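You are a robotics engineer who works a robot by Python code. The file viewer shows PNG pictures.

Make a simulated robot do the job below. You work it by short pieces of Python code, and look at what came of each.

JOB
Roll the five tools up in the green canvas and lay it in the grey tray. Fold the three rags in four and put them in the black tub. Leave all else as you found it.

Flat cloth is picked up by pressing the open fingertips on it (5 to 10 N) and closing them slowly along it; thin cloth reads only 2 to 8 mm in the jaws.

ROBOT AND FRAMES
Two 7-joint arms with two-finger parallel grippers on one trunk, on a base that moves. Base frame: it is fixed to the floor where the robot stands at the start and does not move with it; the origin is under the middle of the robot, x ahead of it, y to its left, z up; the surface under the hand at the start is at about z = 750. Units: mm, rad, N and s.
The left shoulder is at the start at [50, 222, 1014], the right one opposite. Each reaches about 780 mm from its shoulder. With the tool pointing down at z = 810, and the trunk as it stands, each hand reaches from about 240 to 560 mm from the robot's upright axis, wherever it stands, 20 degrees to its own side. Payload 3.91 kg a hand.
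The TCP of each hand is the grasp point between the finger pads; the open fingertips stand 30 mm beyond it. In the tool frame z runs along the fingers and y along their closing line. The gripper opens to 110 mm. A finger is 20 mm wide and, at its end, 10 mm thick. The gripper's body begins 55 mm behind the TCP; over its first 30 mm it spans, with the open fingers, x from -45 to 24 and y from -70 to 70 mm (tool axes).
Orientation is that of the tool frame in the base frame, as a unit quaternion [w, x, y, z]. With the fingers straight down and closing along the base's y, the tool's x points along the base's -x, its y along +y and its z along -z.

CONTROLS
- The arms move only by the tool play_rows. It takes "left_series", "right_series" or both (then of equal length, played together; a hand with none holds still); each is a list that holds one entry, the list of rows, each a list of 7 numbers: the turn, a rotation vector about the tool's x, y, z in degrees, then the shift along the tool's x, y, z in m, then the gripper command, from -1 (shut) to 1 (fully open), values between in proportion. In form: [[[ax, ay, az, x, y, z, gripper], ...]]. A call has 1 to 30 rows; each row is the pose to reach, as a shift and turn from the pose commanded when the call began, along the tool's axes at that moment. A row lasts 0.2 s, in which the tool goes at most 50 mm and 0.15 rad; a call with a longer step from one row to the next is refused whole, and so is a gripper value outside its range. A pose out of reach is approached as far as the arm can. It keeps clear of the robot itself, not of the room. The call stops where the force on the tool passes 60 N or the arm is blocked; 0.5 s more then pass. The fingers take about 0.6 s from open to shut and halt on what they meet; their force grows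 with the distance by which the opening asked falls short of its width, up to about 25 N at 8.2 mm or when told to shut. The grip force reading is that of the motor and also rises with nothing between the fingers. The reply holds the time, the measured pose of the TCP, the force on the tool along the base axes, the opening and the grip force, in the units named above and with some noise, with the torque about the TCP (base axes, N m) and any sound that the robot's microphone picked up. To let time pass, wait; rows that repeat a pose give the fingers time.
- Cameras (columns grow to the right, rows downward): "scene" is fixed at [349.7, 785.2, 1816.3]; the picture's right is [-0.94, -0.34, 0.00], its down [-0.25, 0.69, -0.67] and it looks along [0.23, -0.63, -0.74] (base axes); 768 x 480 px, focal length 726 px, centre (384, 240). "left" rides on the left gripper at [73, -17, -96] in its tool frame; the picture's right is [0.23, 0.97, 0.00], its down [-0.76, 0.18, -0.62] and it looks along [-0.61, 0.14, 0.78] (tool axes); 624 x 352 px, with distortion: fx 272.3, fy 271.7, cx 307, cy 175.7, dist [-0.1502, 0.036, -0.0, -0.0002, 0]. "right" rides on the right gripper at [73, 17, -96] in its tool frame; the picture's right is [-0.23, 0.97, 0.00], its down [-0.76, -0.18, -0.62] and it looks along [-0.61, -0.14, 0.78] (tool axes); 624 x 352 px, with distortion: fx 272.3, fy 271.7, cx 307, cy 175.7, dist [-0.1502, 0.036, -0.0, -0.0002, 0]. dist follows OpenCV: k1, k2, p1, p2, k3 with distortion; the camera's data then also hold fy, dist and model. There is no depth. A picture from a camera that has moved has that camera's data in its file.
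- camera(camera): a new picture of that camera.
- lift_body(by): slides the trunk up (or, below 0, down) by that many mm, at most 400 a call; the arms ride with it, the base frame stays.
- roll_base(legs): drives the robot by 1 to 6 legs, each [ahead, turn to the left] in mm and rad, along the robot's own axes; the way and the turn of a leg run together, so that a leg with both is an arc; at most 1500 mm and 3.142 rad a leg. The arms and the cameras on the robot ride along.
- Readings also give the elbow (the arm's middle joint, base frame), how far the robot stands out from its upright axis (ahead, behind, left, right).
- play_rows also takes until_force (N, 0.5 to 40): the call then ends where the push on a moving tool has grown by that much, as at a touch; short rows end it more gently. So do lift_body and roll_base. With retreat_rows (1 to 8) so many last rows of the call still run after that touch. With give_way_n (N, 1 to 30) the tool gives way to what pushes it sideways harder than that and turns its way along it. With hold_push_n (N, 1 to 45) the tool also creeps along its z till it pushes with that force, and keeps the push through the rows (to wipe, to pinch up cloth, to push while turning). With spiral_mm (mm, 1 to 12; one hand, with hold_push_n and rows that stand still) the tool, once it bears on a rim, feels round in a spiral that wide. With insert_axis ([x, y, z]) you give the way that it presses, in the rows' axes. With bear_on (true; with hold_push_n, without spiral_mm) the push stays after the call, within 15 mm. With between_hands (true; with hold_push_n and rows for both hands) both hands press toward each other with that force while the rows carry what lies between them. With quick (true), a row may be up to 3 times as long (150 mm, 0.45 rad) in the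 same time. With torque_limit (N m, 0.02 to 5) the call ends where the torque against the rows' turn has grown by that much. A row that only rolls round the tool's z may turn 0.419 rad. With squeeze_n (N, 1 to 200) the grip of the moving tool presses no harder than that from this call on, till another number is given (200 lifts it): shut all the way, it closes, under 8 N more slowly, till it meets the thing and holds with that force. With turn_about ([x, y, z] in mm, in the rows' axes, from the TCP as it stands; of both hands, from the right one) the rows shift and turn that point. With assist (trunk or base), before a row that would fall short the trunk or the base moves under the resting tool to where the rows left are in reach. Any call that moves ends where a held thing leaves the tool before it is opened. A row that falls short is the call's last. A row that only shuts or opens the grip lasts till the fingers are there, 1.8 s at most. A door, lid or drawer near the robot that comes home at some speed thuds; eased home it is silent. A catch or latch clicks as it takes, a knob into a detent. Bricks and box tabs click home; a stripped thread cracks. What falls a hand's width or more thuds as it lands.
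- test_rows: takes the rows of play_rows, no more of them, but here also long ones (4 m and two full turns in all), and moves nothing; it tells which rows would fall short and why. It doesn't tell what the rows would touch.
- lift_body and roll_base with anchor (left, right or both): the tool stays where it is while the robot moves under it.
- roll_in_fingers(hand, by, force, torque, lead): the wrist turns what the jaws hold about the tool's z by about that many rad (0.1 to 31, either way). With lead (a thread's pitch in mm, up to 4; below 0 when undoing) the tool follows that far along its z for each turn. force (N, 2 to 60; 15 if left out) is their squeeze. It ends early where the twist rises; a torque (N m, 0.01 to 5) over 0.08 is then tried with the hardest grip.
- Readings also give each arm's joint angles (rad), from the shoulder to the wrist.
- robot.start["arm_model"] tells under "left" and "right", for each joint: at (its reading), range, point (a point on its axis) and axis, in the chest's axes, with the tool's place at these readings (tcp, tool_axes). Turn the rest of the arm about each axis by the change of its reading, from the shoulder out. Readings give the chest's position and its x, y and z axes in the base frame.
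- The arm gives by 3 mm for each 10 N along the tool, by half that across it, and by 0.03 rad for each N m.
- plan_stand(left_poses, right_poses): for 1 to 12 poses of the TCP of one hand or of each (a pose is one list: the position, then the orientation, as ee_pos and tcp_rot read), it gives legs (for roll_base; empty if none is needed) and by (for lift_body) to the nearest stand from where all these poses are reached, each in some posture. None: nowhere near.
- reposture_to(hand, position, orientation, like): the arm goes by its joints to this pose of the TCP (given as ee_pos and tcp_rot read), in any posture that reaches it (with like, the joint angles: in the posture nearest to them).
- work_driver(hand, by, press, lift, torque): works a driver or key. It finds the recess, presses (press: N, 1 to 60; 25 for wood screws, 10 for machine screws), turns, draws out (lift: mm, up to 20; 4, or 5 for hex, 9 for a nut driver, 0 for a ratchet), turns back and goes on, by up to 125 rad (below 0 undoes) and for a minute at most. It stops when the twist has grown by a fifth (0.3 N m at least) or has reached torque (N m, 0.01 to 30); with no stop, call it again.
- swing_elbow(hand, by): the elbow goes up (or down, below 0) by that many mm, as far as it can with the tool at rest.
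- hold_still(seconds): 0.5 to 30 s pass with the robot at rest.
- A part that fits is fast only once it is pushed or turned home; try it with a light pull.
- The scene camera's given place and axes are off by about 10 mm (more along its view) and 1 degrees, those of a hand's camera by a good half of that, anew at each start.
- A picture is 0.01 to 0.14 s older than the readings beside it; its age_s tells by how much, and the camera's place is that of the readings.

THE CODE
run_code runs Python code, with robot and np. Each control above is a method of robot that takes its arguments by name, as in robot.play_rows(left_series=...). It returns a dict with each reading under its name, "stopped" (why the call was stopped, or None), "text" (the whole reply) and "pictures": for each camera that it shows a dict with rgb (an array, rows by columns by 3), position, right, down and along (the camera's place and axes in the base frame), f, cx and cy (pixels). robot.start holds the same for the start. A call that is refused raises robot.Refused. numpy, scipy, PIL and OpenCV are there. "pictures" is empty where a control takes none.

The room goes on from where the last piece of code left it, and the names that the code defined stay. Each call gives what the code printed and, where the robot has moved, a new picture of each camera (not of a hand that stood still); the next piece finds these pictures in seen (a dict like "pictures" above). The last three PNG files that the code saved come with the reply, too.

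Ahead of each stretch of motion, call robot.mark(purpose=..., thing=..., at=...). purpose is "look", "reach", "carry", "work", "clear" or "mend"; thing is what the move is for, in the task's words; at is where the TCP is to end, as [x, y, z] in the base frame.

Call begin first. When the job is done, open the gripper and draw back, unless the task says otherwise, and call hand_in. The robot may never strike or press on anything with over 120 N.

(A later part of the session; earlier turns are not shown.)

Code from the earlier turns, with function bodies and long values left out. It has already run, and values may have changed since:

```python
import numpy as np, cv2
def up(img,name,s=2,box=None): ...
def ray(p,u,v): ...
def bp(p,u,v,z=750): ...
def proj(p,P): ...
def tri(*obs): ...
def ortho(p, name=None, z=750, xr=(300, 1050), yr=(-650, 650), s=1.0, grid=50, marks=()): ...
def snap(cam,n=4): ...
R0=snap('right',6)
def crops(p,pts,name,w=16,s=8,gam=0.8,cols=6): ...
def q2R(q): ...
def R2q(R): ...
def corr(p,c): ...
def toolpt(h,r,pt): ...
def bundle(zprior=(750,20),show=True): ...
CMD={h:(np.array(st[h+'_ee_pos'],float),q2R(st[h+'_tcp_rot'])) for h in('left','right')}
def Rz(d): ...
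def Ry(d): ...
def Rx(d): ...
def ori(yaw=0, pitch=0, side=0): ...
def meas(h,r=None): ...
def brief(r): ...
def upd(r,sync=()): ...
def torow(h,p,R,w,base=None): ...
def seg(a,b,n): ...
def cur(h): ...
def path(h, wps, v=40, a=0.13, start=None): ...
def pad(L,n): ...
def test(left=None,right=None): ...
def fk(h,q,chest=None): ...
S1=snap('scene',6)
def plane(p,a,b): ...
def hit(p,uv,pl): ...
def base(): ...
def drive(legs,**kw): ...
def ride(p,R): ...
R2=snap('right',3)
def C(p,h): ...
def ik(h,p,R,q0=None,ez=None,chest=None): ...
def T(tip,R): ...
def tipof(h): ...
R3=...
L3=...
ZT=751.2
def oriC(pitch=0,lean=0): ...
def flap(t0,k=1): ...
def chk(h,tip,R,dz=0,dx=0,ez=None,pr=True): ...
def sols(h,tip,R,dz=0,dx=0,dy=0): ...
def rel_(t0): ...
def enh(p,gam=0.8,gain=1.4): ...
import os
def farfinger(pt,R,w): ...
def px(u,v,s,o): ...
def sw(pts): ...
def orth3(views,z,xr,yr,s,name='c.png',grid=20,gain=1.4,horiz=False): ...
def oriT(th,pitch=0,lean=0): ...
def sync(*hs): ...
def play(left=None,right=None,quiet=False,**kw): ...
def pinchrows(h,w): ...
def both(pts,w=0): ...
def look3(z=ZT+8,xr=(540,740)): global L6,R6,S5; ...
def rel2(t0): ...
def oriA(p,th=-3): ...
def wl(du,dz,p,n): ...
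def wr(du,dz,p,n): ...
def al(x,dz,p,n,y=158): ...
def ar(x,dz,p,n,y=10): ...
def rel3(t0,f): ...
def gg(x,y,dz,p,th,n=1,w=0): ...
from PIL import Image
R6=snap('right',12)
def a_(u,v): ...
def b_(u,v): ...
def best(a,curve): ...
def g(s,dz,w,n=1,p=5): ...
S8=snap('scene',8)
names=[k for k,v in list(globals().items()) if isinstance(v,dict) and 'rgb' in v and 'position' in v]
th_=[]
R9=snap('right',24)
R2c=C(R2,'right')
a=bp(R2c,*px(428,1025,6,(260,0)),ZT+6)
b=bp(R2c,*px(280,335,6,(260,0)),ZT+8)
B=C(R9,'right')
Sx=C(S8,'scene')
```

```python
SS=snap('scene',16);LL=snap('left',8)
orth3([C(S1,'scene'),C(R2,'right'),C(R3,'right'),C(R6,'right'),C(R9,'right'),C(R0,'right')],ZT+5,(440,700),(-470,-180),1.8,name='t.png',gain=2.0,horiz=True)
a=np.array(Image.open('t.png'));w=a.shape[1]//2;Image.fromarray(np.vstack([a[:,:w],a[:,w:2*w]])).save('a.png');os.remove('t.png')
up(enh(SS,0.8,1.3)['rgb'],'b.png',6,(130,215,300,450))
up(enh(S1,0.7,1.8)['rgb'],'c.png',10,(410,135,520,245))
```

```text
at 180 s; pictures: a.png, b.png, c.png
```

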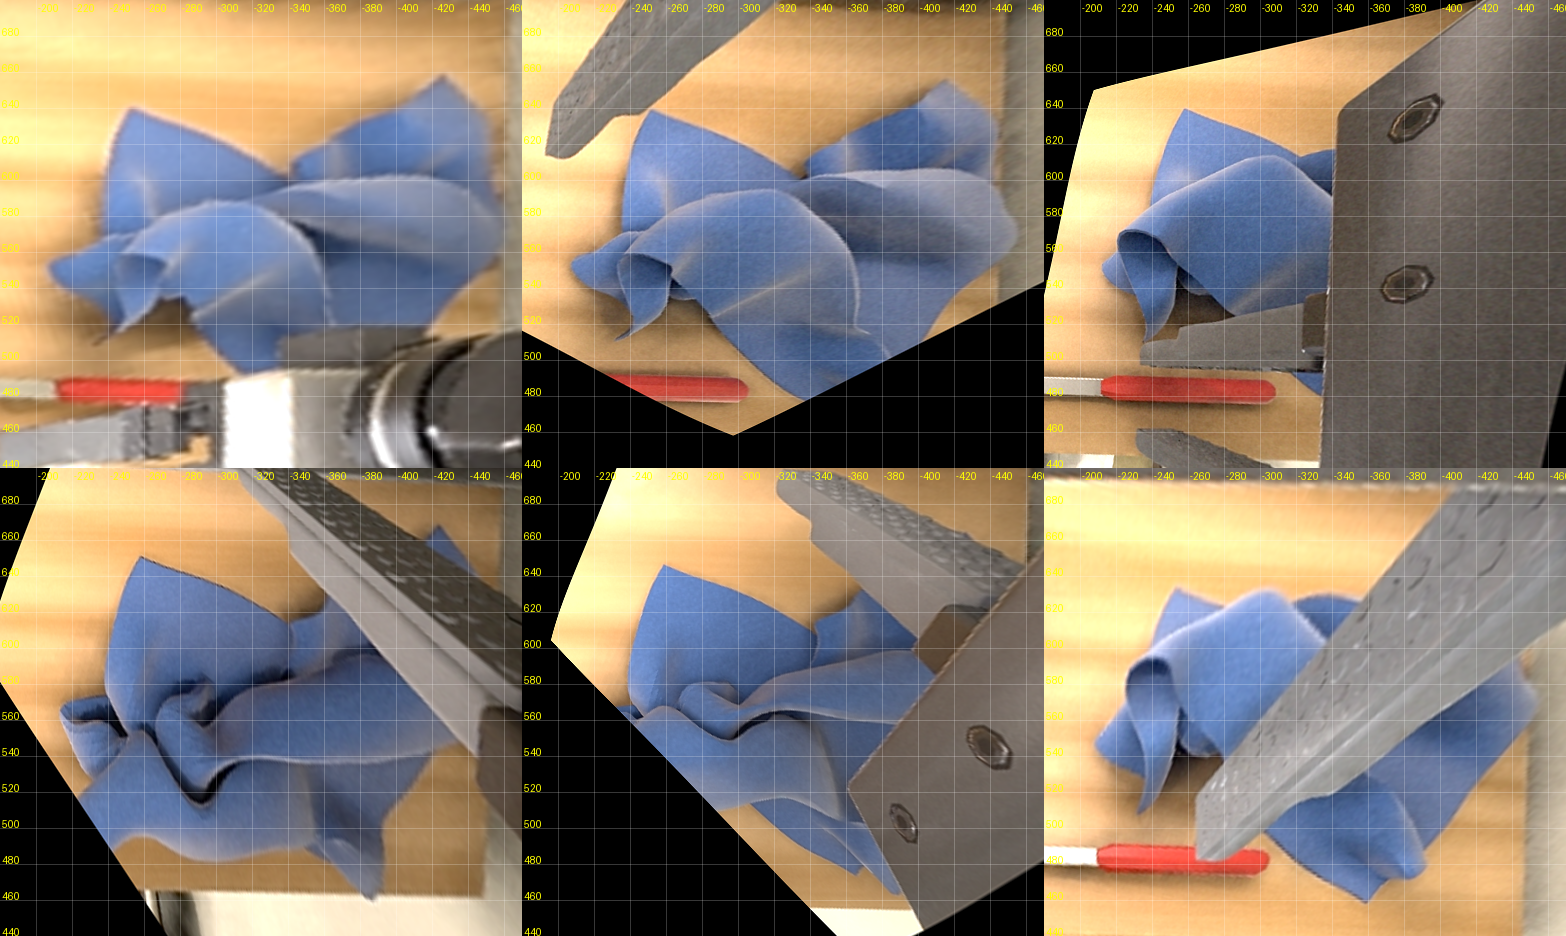

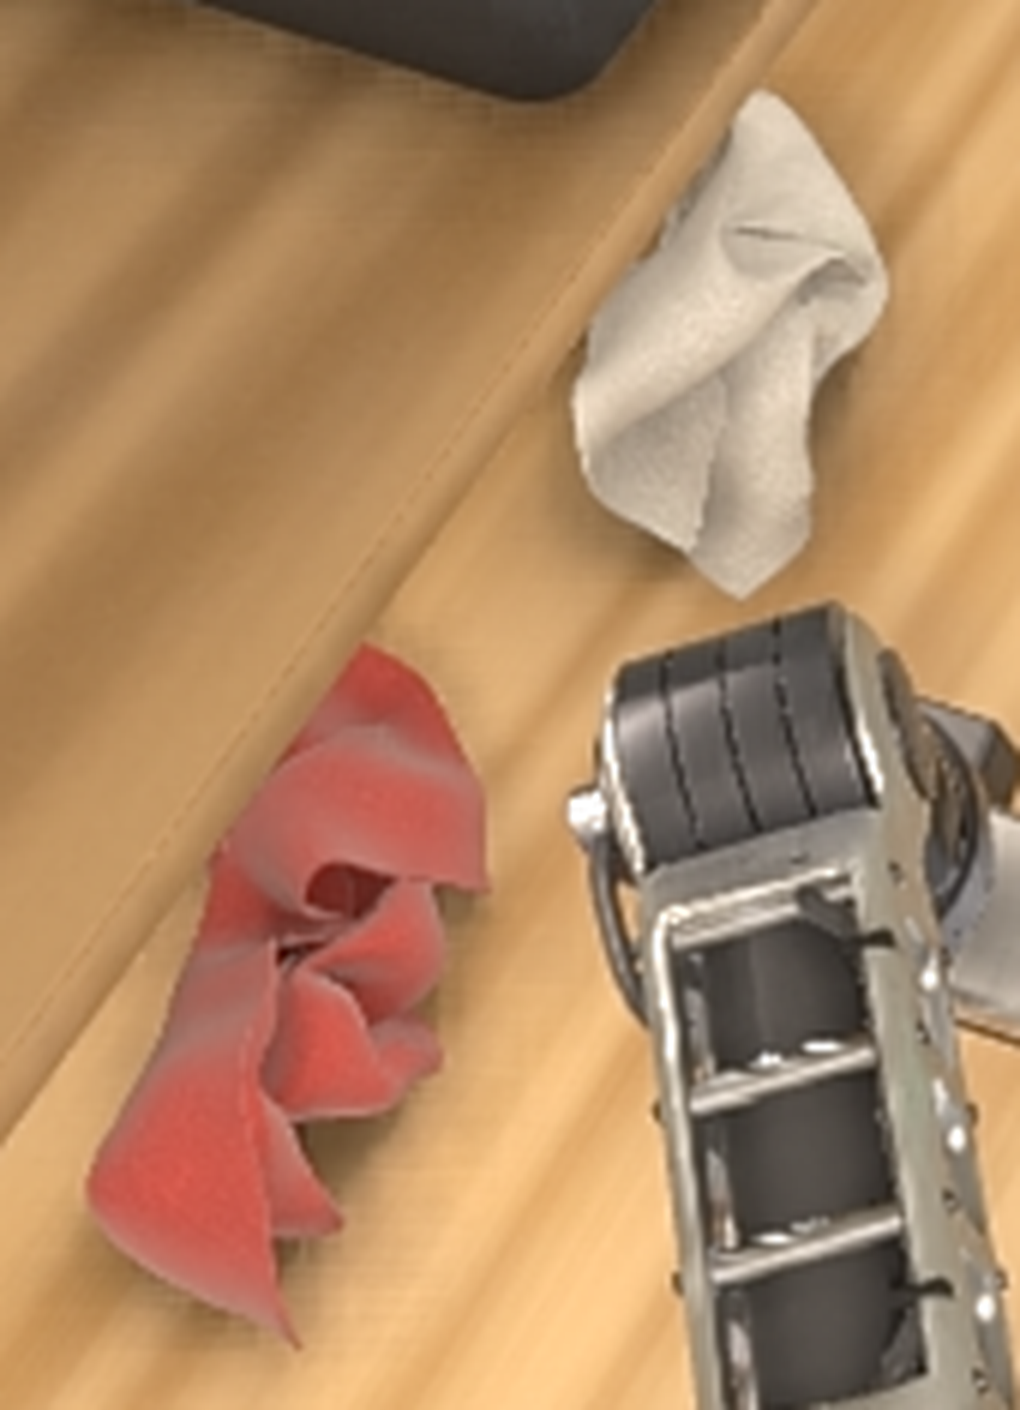

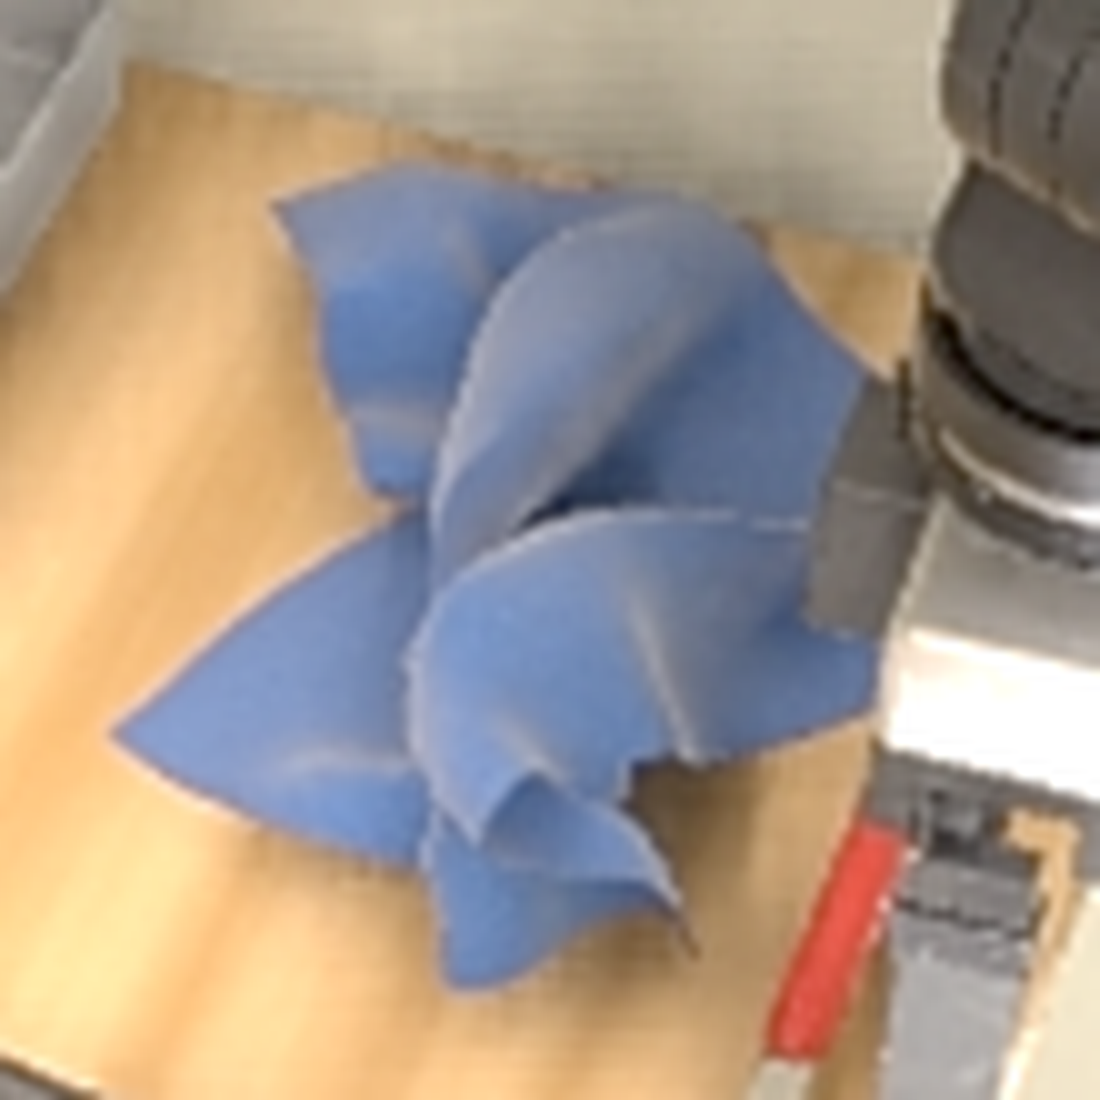

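```python
W=[gg(660,-285,62,14,-14,2,28),gg(622,-264,32,2,-23,2,28),gg(617,-262,12,0,-24,1,28),gg(617,-262,3,0,-24,1,28)]
D=[gg(614,-255,12,0,-24,1,0),gg(575,-130,16,0,-18,4,0),gg(572,-50,16,0,-12,2,0),gg(596,15,10,0,-10,2,0)]
test(right=path('right',W+D))
robot.mark(purpose='reach',thing='blue rag',at=[617,-262,782])
r=play(right=path('right',W))
r=play(right=pinchrows('right',28),hold_push_n=7)
R6=snap('right',4);up(enh(R6,0.7,2.0)['rgb'],'b.png',2)
```

```text
every row is in reach
t=181.7 stopped=None base=[270.9, 112.7, 0.003]
 left p=[689.4, 265.5, 859.1] F=[2.9, -1.0, -2.5] w=90.0 ff=0.0 el=[513.0, 558.0, 1024.0] q=[1.63, 0.94, -1.56, 1.92, 1.81, -1.33, -0.61]
 right p=[617.2, -261.3, 784.8] F=[1.1, 1.4, 1.8] w=27.0 ff=0.0 el=[371.0, -409.0, 1002.0] q=[1.33, 1.47, -1.44, 2.07, -1.65, 1.48, -0.55]
t=189.3 stopped=None base=[270.9, 112.7, 0.003]
 left p=[689.0, 265.7, 859.3] F=[2.4, -0.4, -2.4] w=90.0 ff=0.1 el=[513.0, 558.0, 1024.0] q=[1.63, 0.94, -1.56, 1.92, 1.81, -1.33, -0.61]
 right p=[617.7, -261.3, 781.8] F=[0.9, 1.4, 7.9] w=0.0 ff=5.4 el=[371.0, -409.0, 1002.0] q=[1.31, 1.47, -1.44, 2.07, -1.65, 1.47, -0.55]
at 189 s; pictures: scene, right, b.png
```

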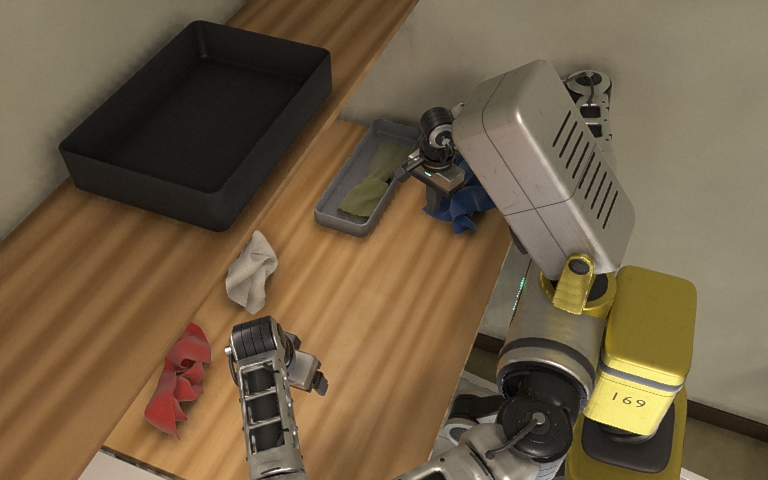

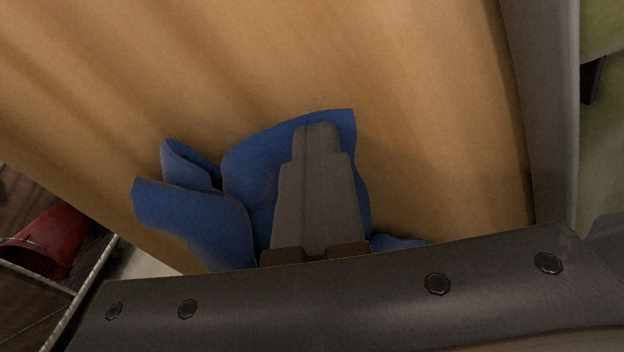

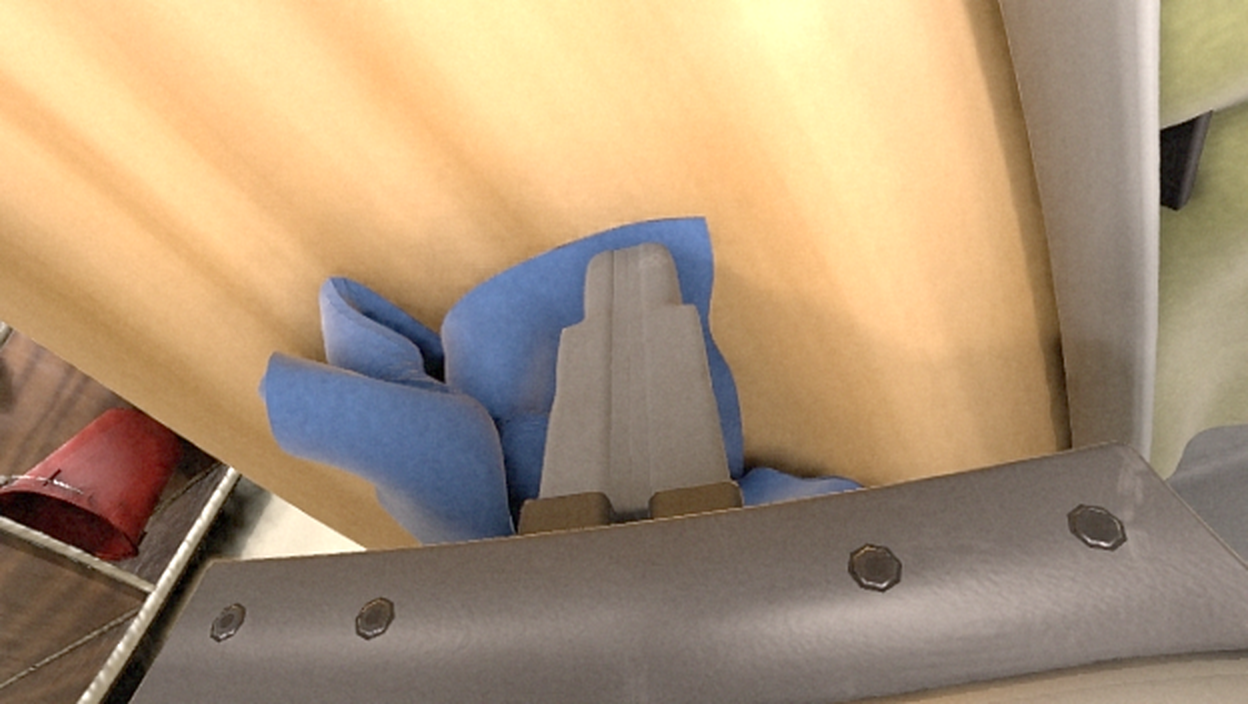

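```python
print(r['text'])
S5=snap('scene',8)
orth3([C(R9,'right'),C(R6,'right'),C(S1,'scene'),C(S5,'scene')],ZT+1,(520,680),(-330,-200),3,name='a.png',gain=2.0,horiz=True)
up(enh(R6,0.7,2.0)['rgb'],'b.png',6,(220,80,400,220))
```

```text
t: 189.3
left_ee_pos: [689.0, 265.7, 859.3]
left_tcp_rot: [0.124, 0.697, 0.696, -0.119]
left_contact_force: [2.4, -0.4, -2.4]
left_mean force: [2.89, -0.92, -2.39]
left_ft_torque: [-0.05, 0.28, -0.35]
left_width: 90.0
left_finger_force: 0.1
left_joint angles: [1.63, 0.941, -1.557, 1.925, 1.813, -1.328, -0.606]
left_elbow: [513.0, 558.0, 1024.0]
right_ee_pos: [617.7, -261.3, 781.8]
right_tcp_rot: [-0.002, 0.839, 0.545, 0.001]
right_contact_force: [0.9, 1.4, 7.9]
right_mean force: [2.07, 1.83, 6.42]
right_ft_torque: [-0.08, 0.18, 0.09]
right_width: 0.0
right_finger_force: 5.4
right_joint angles: [1.312, 1.468, -1.442, 2.07, -1.651, 1.47, -0.548]
right_elbow: [371.0, -409.0, 1002.0]
right joints allow a turn about the tool's z of: [3.491, -2.443]
trunk travel left (down, up): [-253.0, 229.0]
robot x, y, heading: [270.9, 112.7, 0.003]
stands out: [480.0, 290.0, 510.0, 580.0]
chest position: [271.3, 107.8, 1012.2]
chest axes: [[1.0, 0.0003, 0.0005], [-0.0003, 1.0, -0.0004], [-0.0005, 0.0004, 1.0]]
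at 189 s; pictures: a.png, b.png
```

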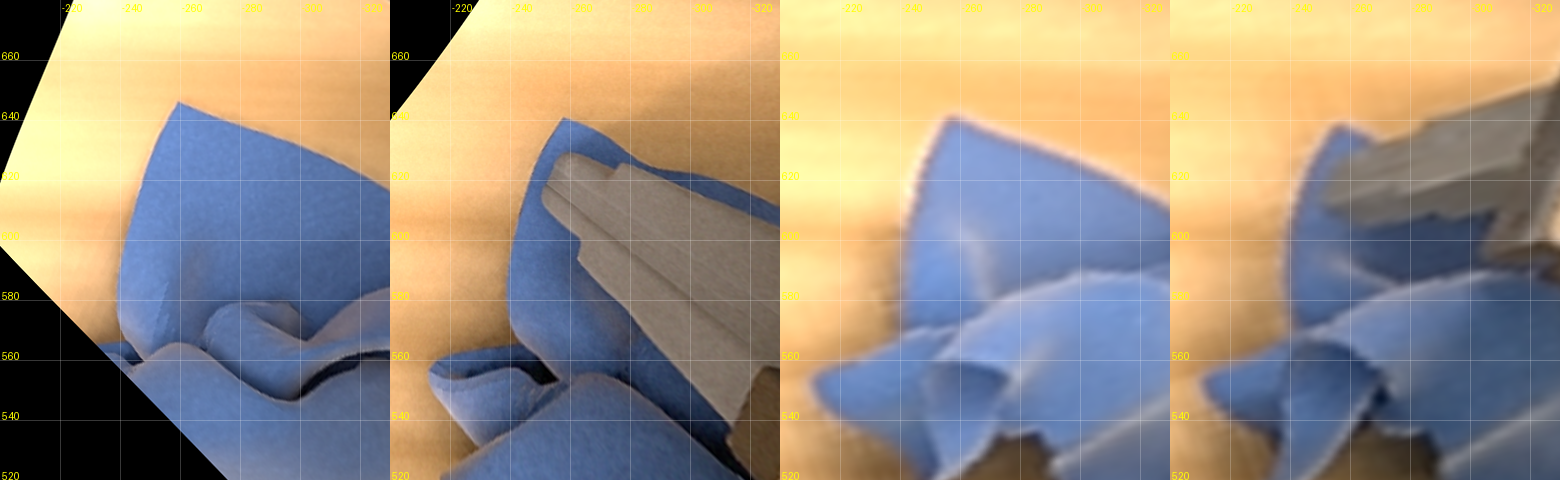

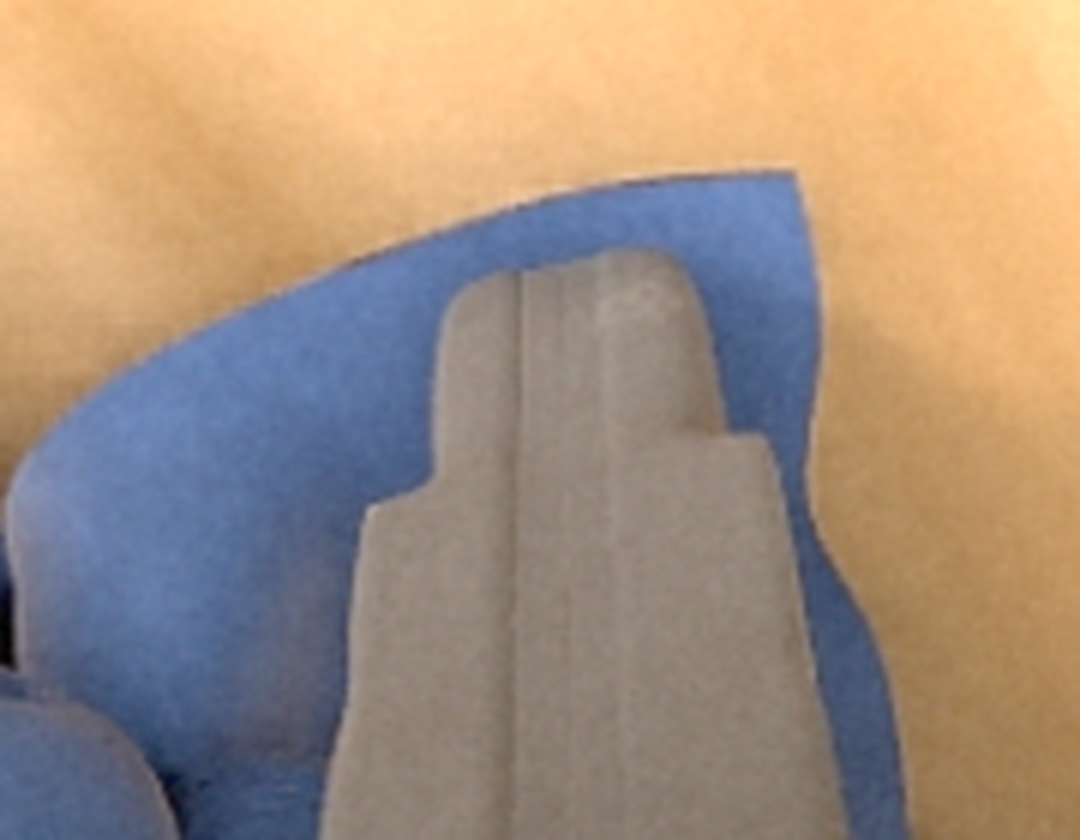

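```python
dz=CMD['right'][0][2]-30-ZT;print(dz)
D=[gg(614,-250,dz,0,-24,1,0),gg(575,-130,dz,0,-18,4,0),gg(572,-50,dz,0,-12,3,0),gg(592,5,dz,0,-10,2,0)]
robot.mark(purpose='carry',thing='blue rag',at=[592,5,782])
r=play(right=path('right',D),hold_push_n=4)
R6=snap('right',4);S5=snap('scene',8);L6=snap('left',4)
orth3([C(R6,'right'),C(S5,'scene')],ZT+3,(440,760),(-290,90),2,name='a.png',gain=1.6,horiz=True)
up(enh(S5,0.7,1.6)['rgb'],'b.png',7,(340,190,500,330))
```

```text
-1.7682225279141903
t=191.8 stopped=None base=[270.9, 112.7, 0.003]
 left p=[689.2, 265.4, 859.3] F=[2.1, 0.6, -2.2] w=90.0 ff=0.0 el=[513.0, 558.0, 1024.0] q=[1.63, 0.94, -1.56, 1.92, 1.81, -1.33, -0.6]
 right p=[591.3, 4.1, 781.9] F=[0.1, -0.7, 2.5] w=0.0 ff=6.0 el=[561.0, -281.0, 948.0] q=[1.3, 0.66, -1.44, 2.21, -1.76, 1.67, 0.14]
at 192 s; pictures: scene, right, a.png, b.png
```

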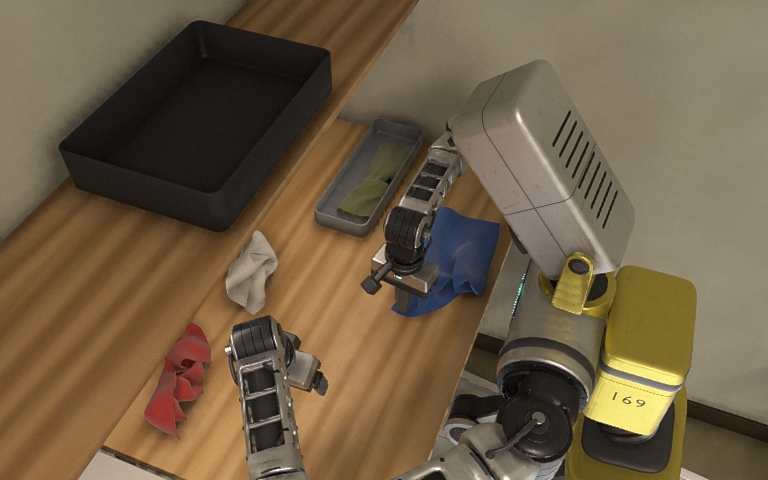

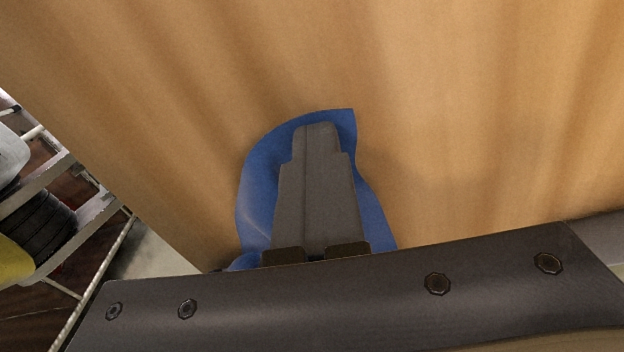

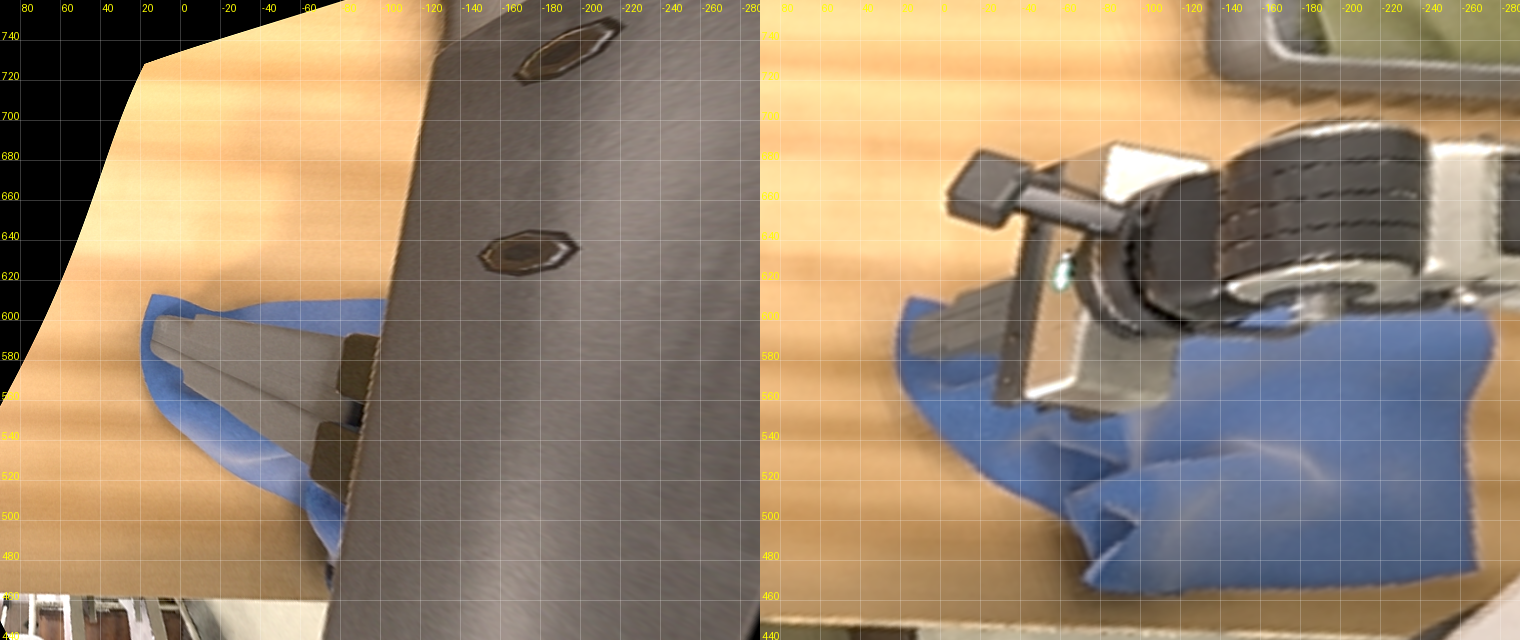

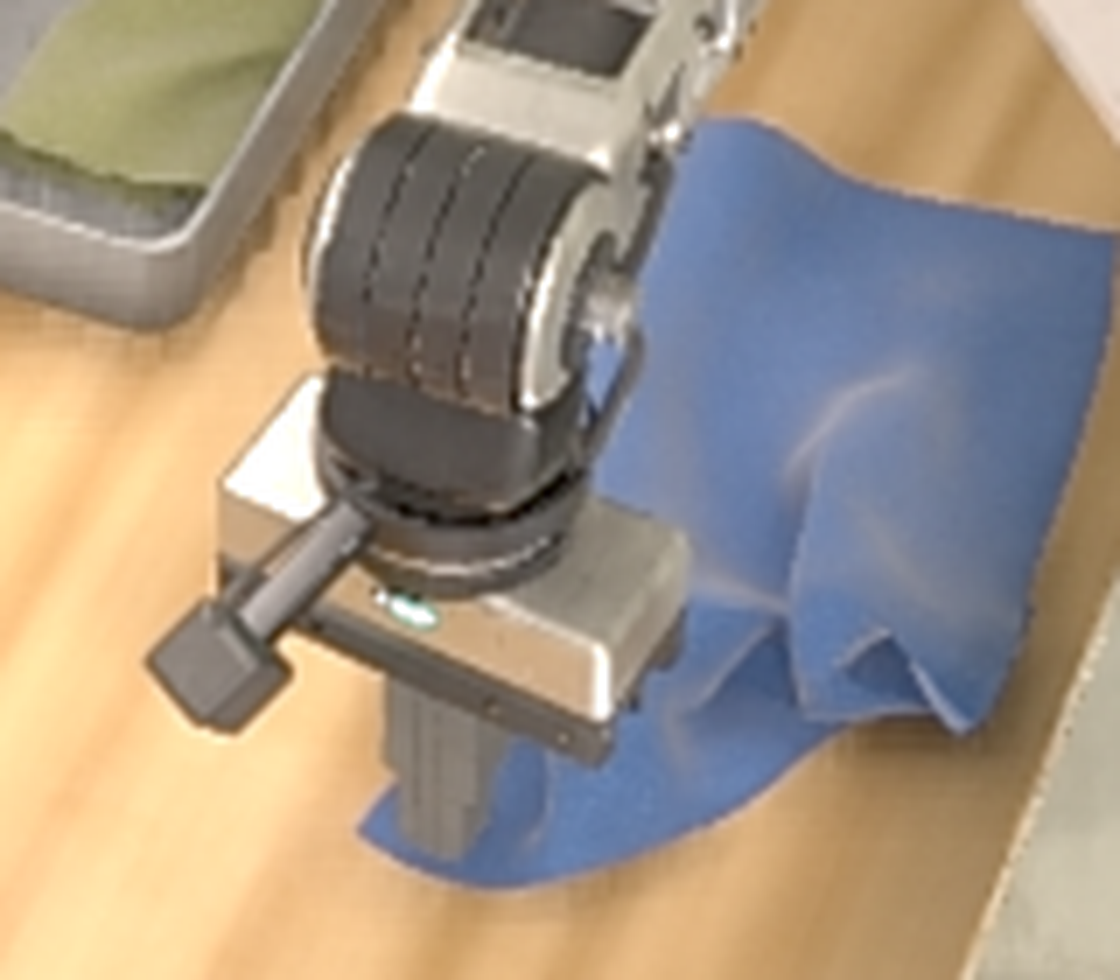

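```python
WR=[gg(592,4,22,0,-10,1,10),gg(612,-50,70,0,-6,2,46),gg(630,-235,75,0,0,5,46)]
WL=[gg(689,266,82,0,0,1,90)]
WL=[(T([670,230,ZT+82],oriT(0,0,-17)),oriT(0,0,-17),80,2),(T([598,40,ZT+70],oriT(-3,0,-4)),oriT(-3,0,-4),46,6)]
test(left=path('left',WL),right=path('right',WR))
robot.mark(purpose='reach',thing='blue rag',at=[630,-235,856])
r=play(left=path('left',WL),right=path('right',WR))
def lookall(xr,yr,z=ZT+2,s=1.8,gain=1.6,box=None,k=6,cams=('left','right','scene')):
    global R6,L6,S5
    R6=snap('right',4);S5=snap('scene',8);L6=snap('left',4)
    D={'left':L6,'right':R6,'scene':S5}
    orth3([C(D[c],c) for c in cams],z,xr,yr,s,name='a.png',gain=gain)
    if box is None:
        uv=proj(C(S5,'scene'),[[x,y,z] for x in xr for y in yr]);box=tuple(int(v) for v in (*np.maximum(uv.min(0),0),*np.minimum(uv.max(0),[768,480])))
    k=min(k,1200/(box[2]-box[0]),1200/(box[3]-box[1]))
    up(enh(S5,0.75,1.5)['rgb'],'b.png',k,box);print('scene crop',box,k)
    Image.fromarray(np.clip(np.vstack([enh(L6,.75,1.5)['rgb'],enh(R6,.75,1.5)['rgb']]),0,255).astype(np.uint8)).resize((1248,1408),Image.BICUBIC).save('c.png')
lookall((440,720),(-330,70))
```

```text
every row is in reach
resync left [-0.2  0.6 -1.5]
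t=194.0 stopped=None base=[270.9, 112.8, 0.003]
 left p=[597.9, 42.7, 849.6] F=[0.8, 1.4, -0.2] w=46.0 ff=0.1 el=[616.0, 343.0, 1057.0] q=[1.73, 0.11, -1.62, 1.82, 1.7, -1.43, 0.08]
 right p=[630.8, -234.9, 855.4] F=[-0.1, 2.3, 1.3] w=46.0 ff=0.0 el=[399.0, -403.0, 1001.1] q=[1.35, 1.37, -1.21, 2.07, -1.53, 1.72, -0.88]
scene crop (324, 176, 522, 359) 6
at 194 s; pictures: scene, right, left, a.png, b.png, c.png
```

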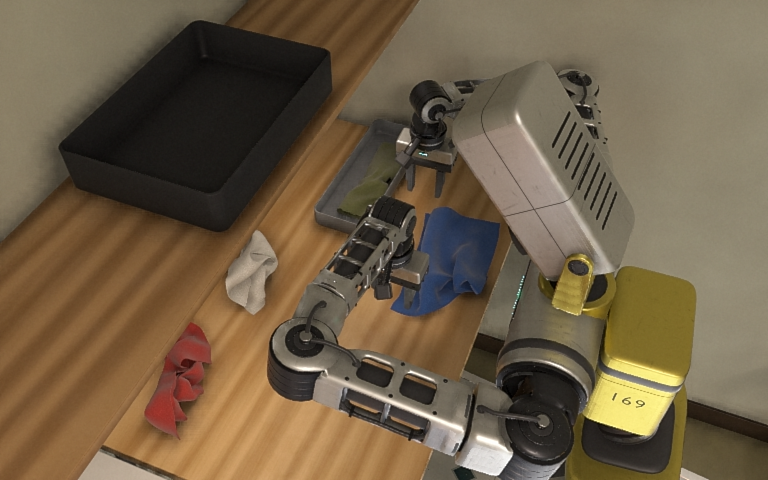

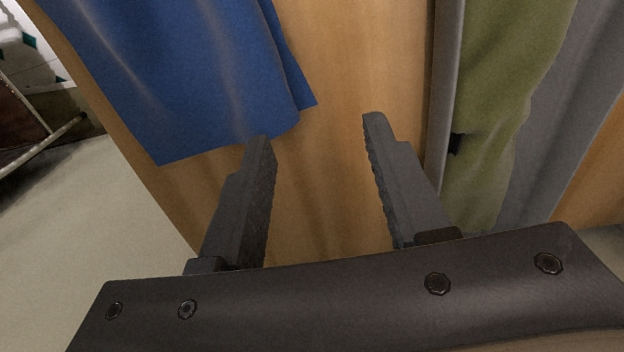

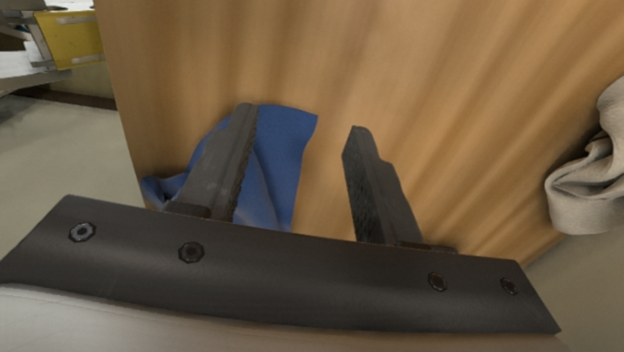

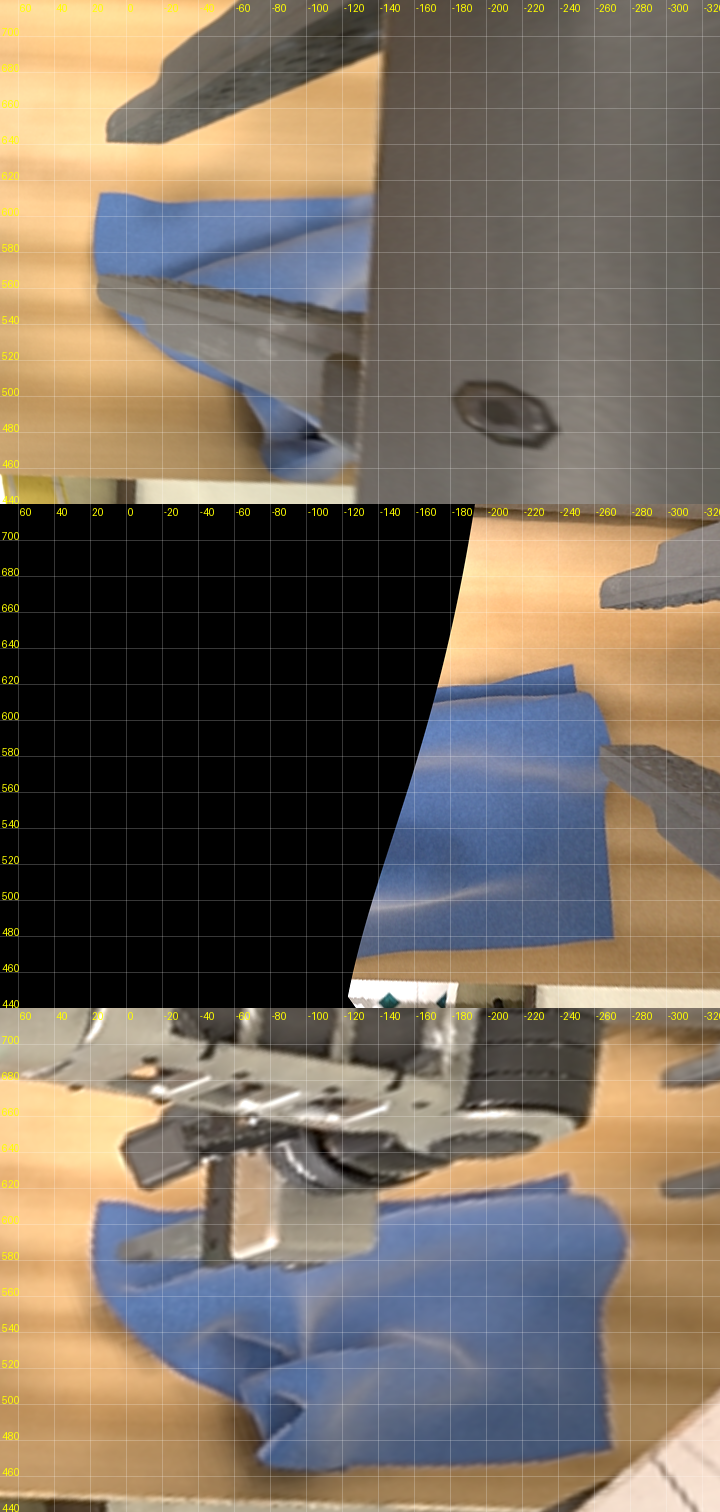

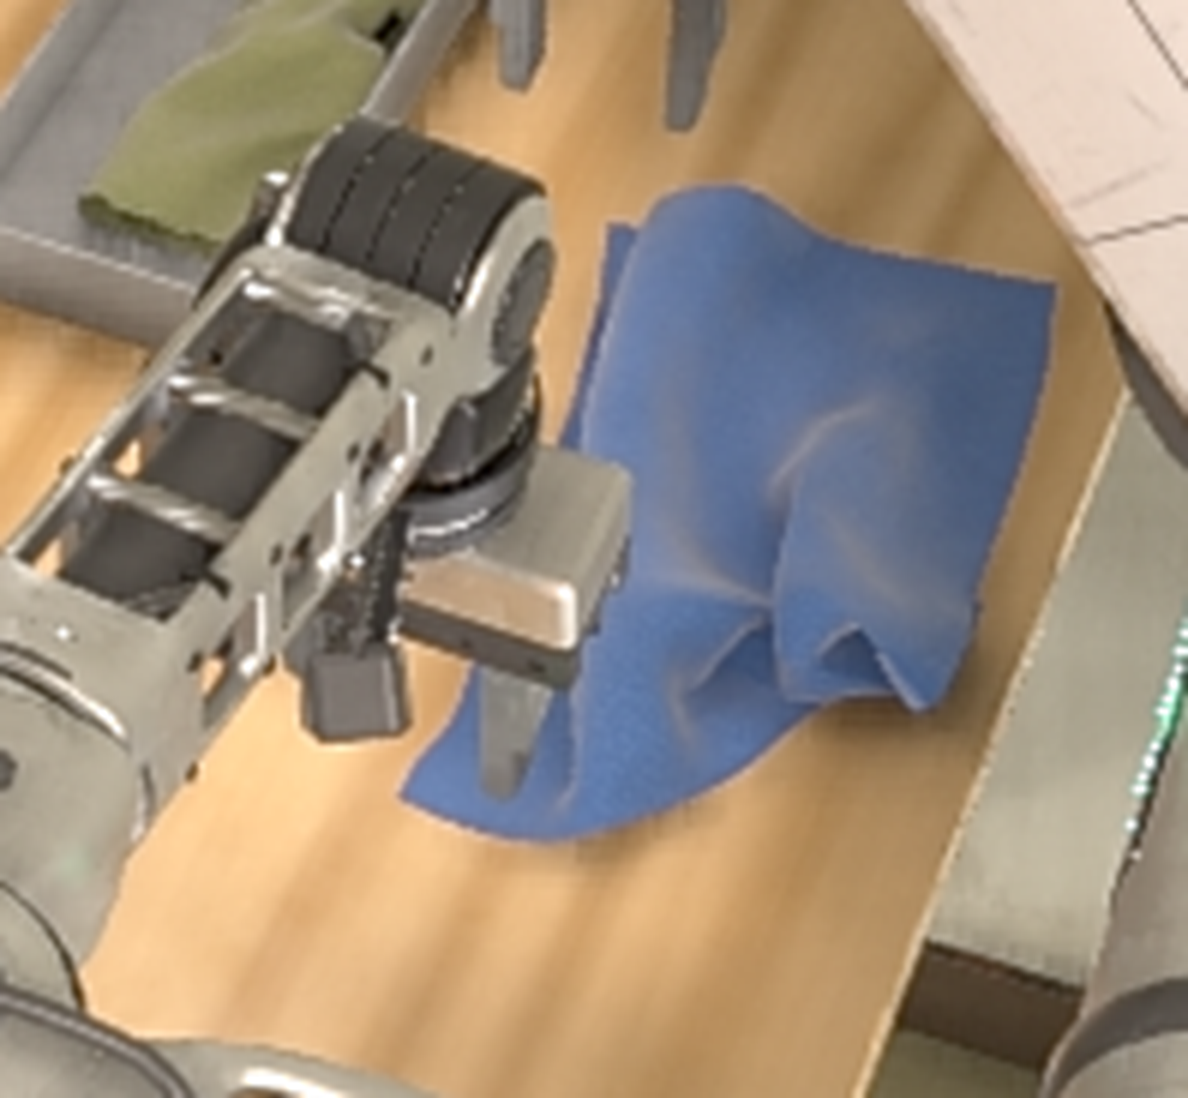

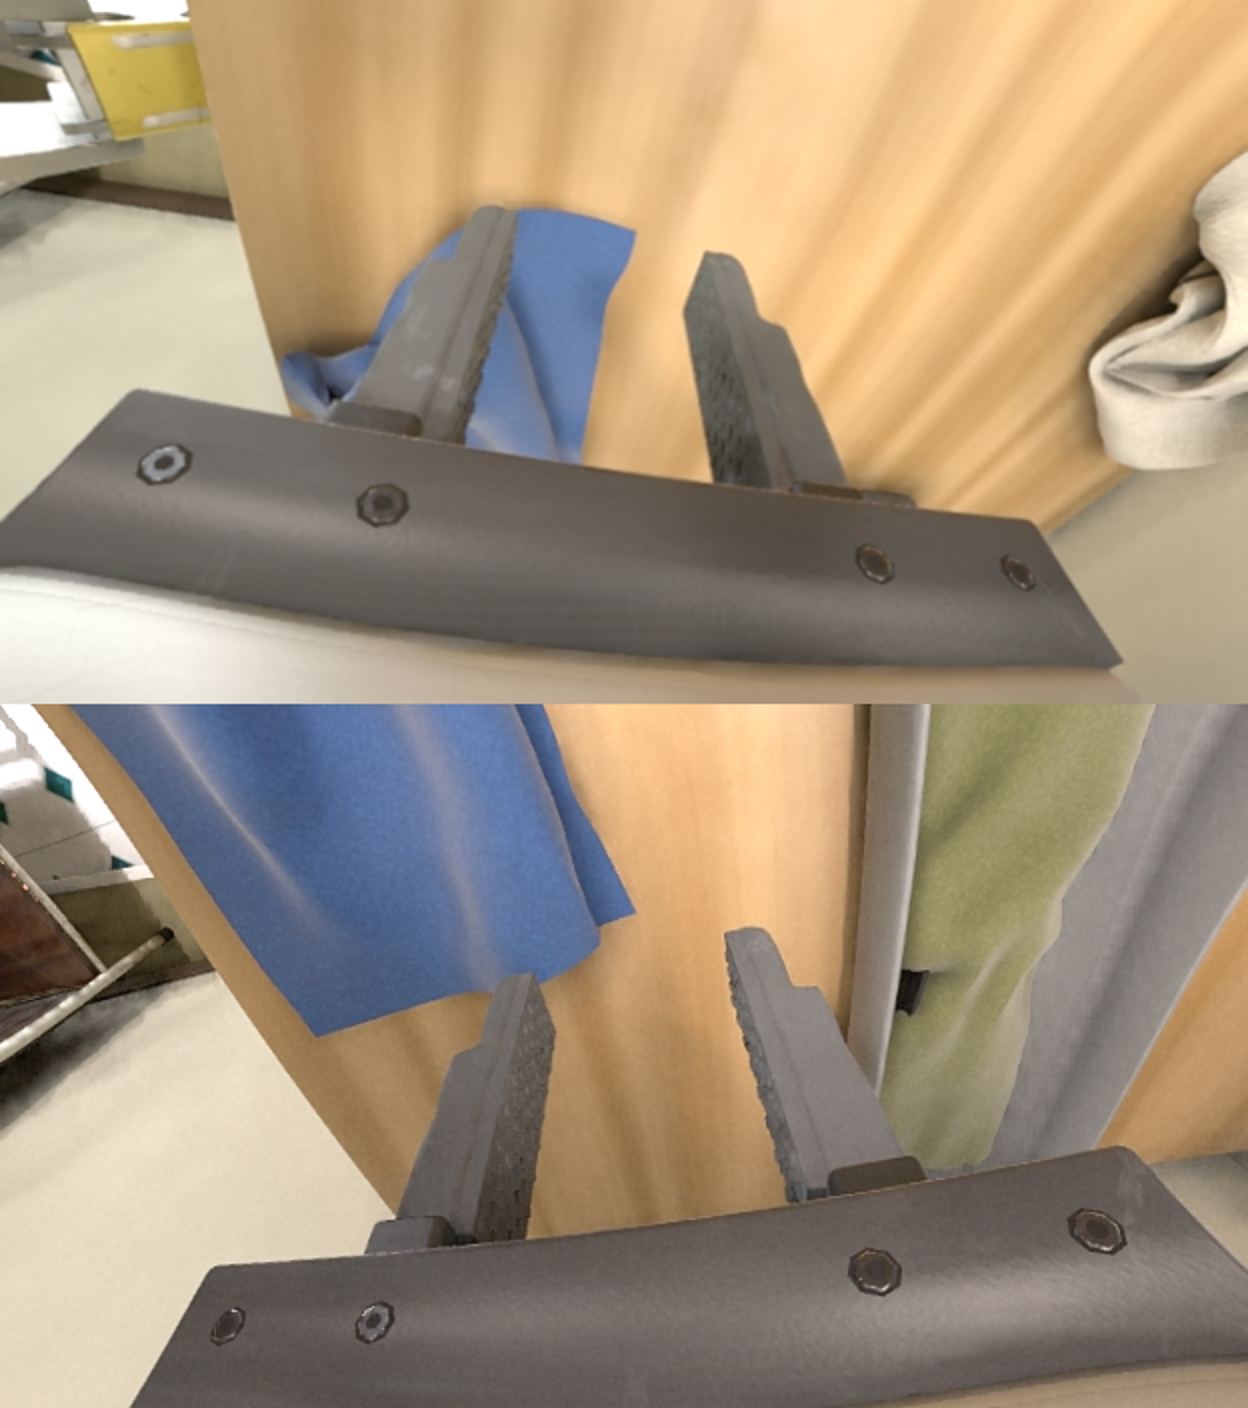

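```python
def dirv(th): return np.array([np.cos(np.radians(th)),np.sin(np.radians(th))])
cl=np.array([602.,1.])-25*dirv(13);cr=np.array([620.,-238.])-28.5*dirv(5)
WL=[gg(cl[0]+3,cl[1]+8,36,0,10,2,50),gg(*cl,12,0,13,1,50),gg(*cl,2.5,0,13,1,50)]
WR=[gg(cr[0]+5,cr[1],38,0,5,2,57),gg(cr[0]+1,cr[1],12,0,5,1,57),gg(*cr,2.5,0,5,1,57)]
test(left=path('left',WL),right=path('right',WR))
robot.mark(purpose='reach',thing='blue rag',at=[*cl.round(),782])
r=play(left=path('left',WL),right=path('right',WR))
robot.mark(purpose='work',thing='blue rag',at=[605,-239,782])
c2=cr+14*dirv(5)
r=play(left=path('left',[(None,None,50,3),(None,None,9,6),(None,None,0),(None,None,0)]),right=path('right',[(None,None,57,3),gg(*c2,2.5,0,5,6,110),(None,None,110,2)]),hold_push_n=9)
lookall((440,720),(-330,70))
```

```text
every row is in reach
t=195.2 stopped=None base=[270.9, 112.7, 0.003]
 left p=[577.4, -5.2, 783.8] F=[0.3, 1.1, -0.2] w=49.0 ff=0.0 el=[614.0, 274.0, 1031.0] q=[1.65, -0.12, -1.76, 1.66, 1.63, -1.37, 0.43]
 right p=[592.3, -239.7, 782.6] F=[1.5, 0.4, 0.2] w=57.5 ff=0.1 el=[361.0, -410.0, 1000.0] q=[1.18, 1.5, -1.31, 2.2, -1.66, 1.48, -0.96]
t=202.4 stopped=None base=[270.9, 112.7, 0.003]
 left p=[576.9, -5.1, 782.0] F=[0.6, 2.3, 9.3] w=4.8 ff=3.6 el=[614.0, 275.0, 1029.0] q=[1.64, -0.12, -1.76, 1.67, 1.62, -1.37, 0.44]
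 right p=[606.2, -238.2, 781.7] F=[-1.3, 1.0, 9.1] w=109.8 ff=0.0 el=[374.0, -408.0, 995.0] q=[1.18, 1.45, -1.3, 2.15, -1.67, 1.49, -0.97]
scene crop (324, 176, 522, 359) 6
at 202 s; pictures: scene, right, left, a.png, b.png, c.png
```

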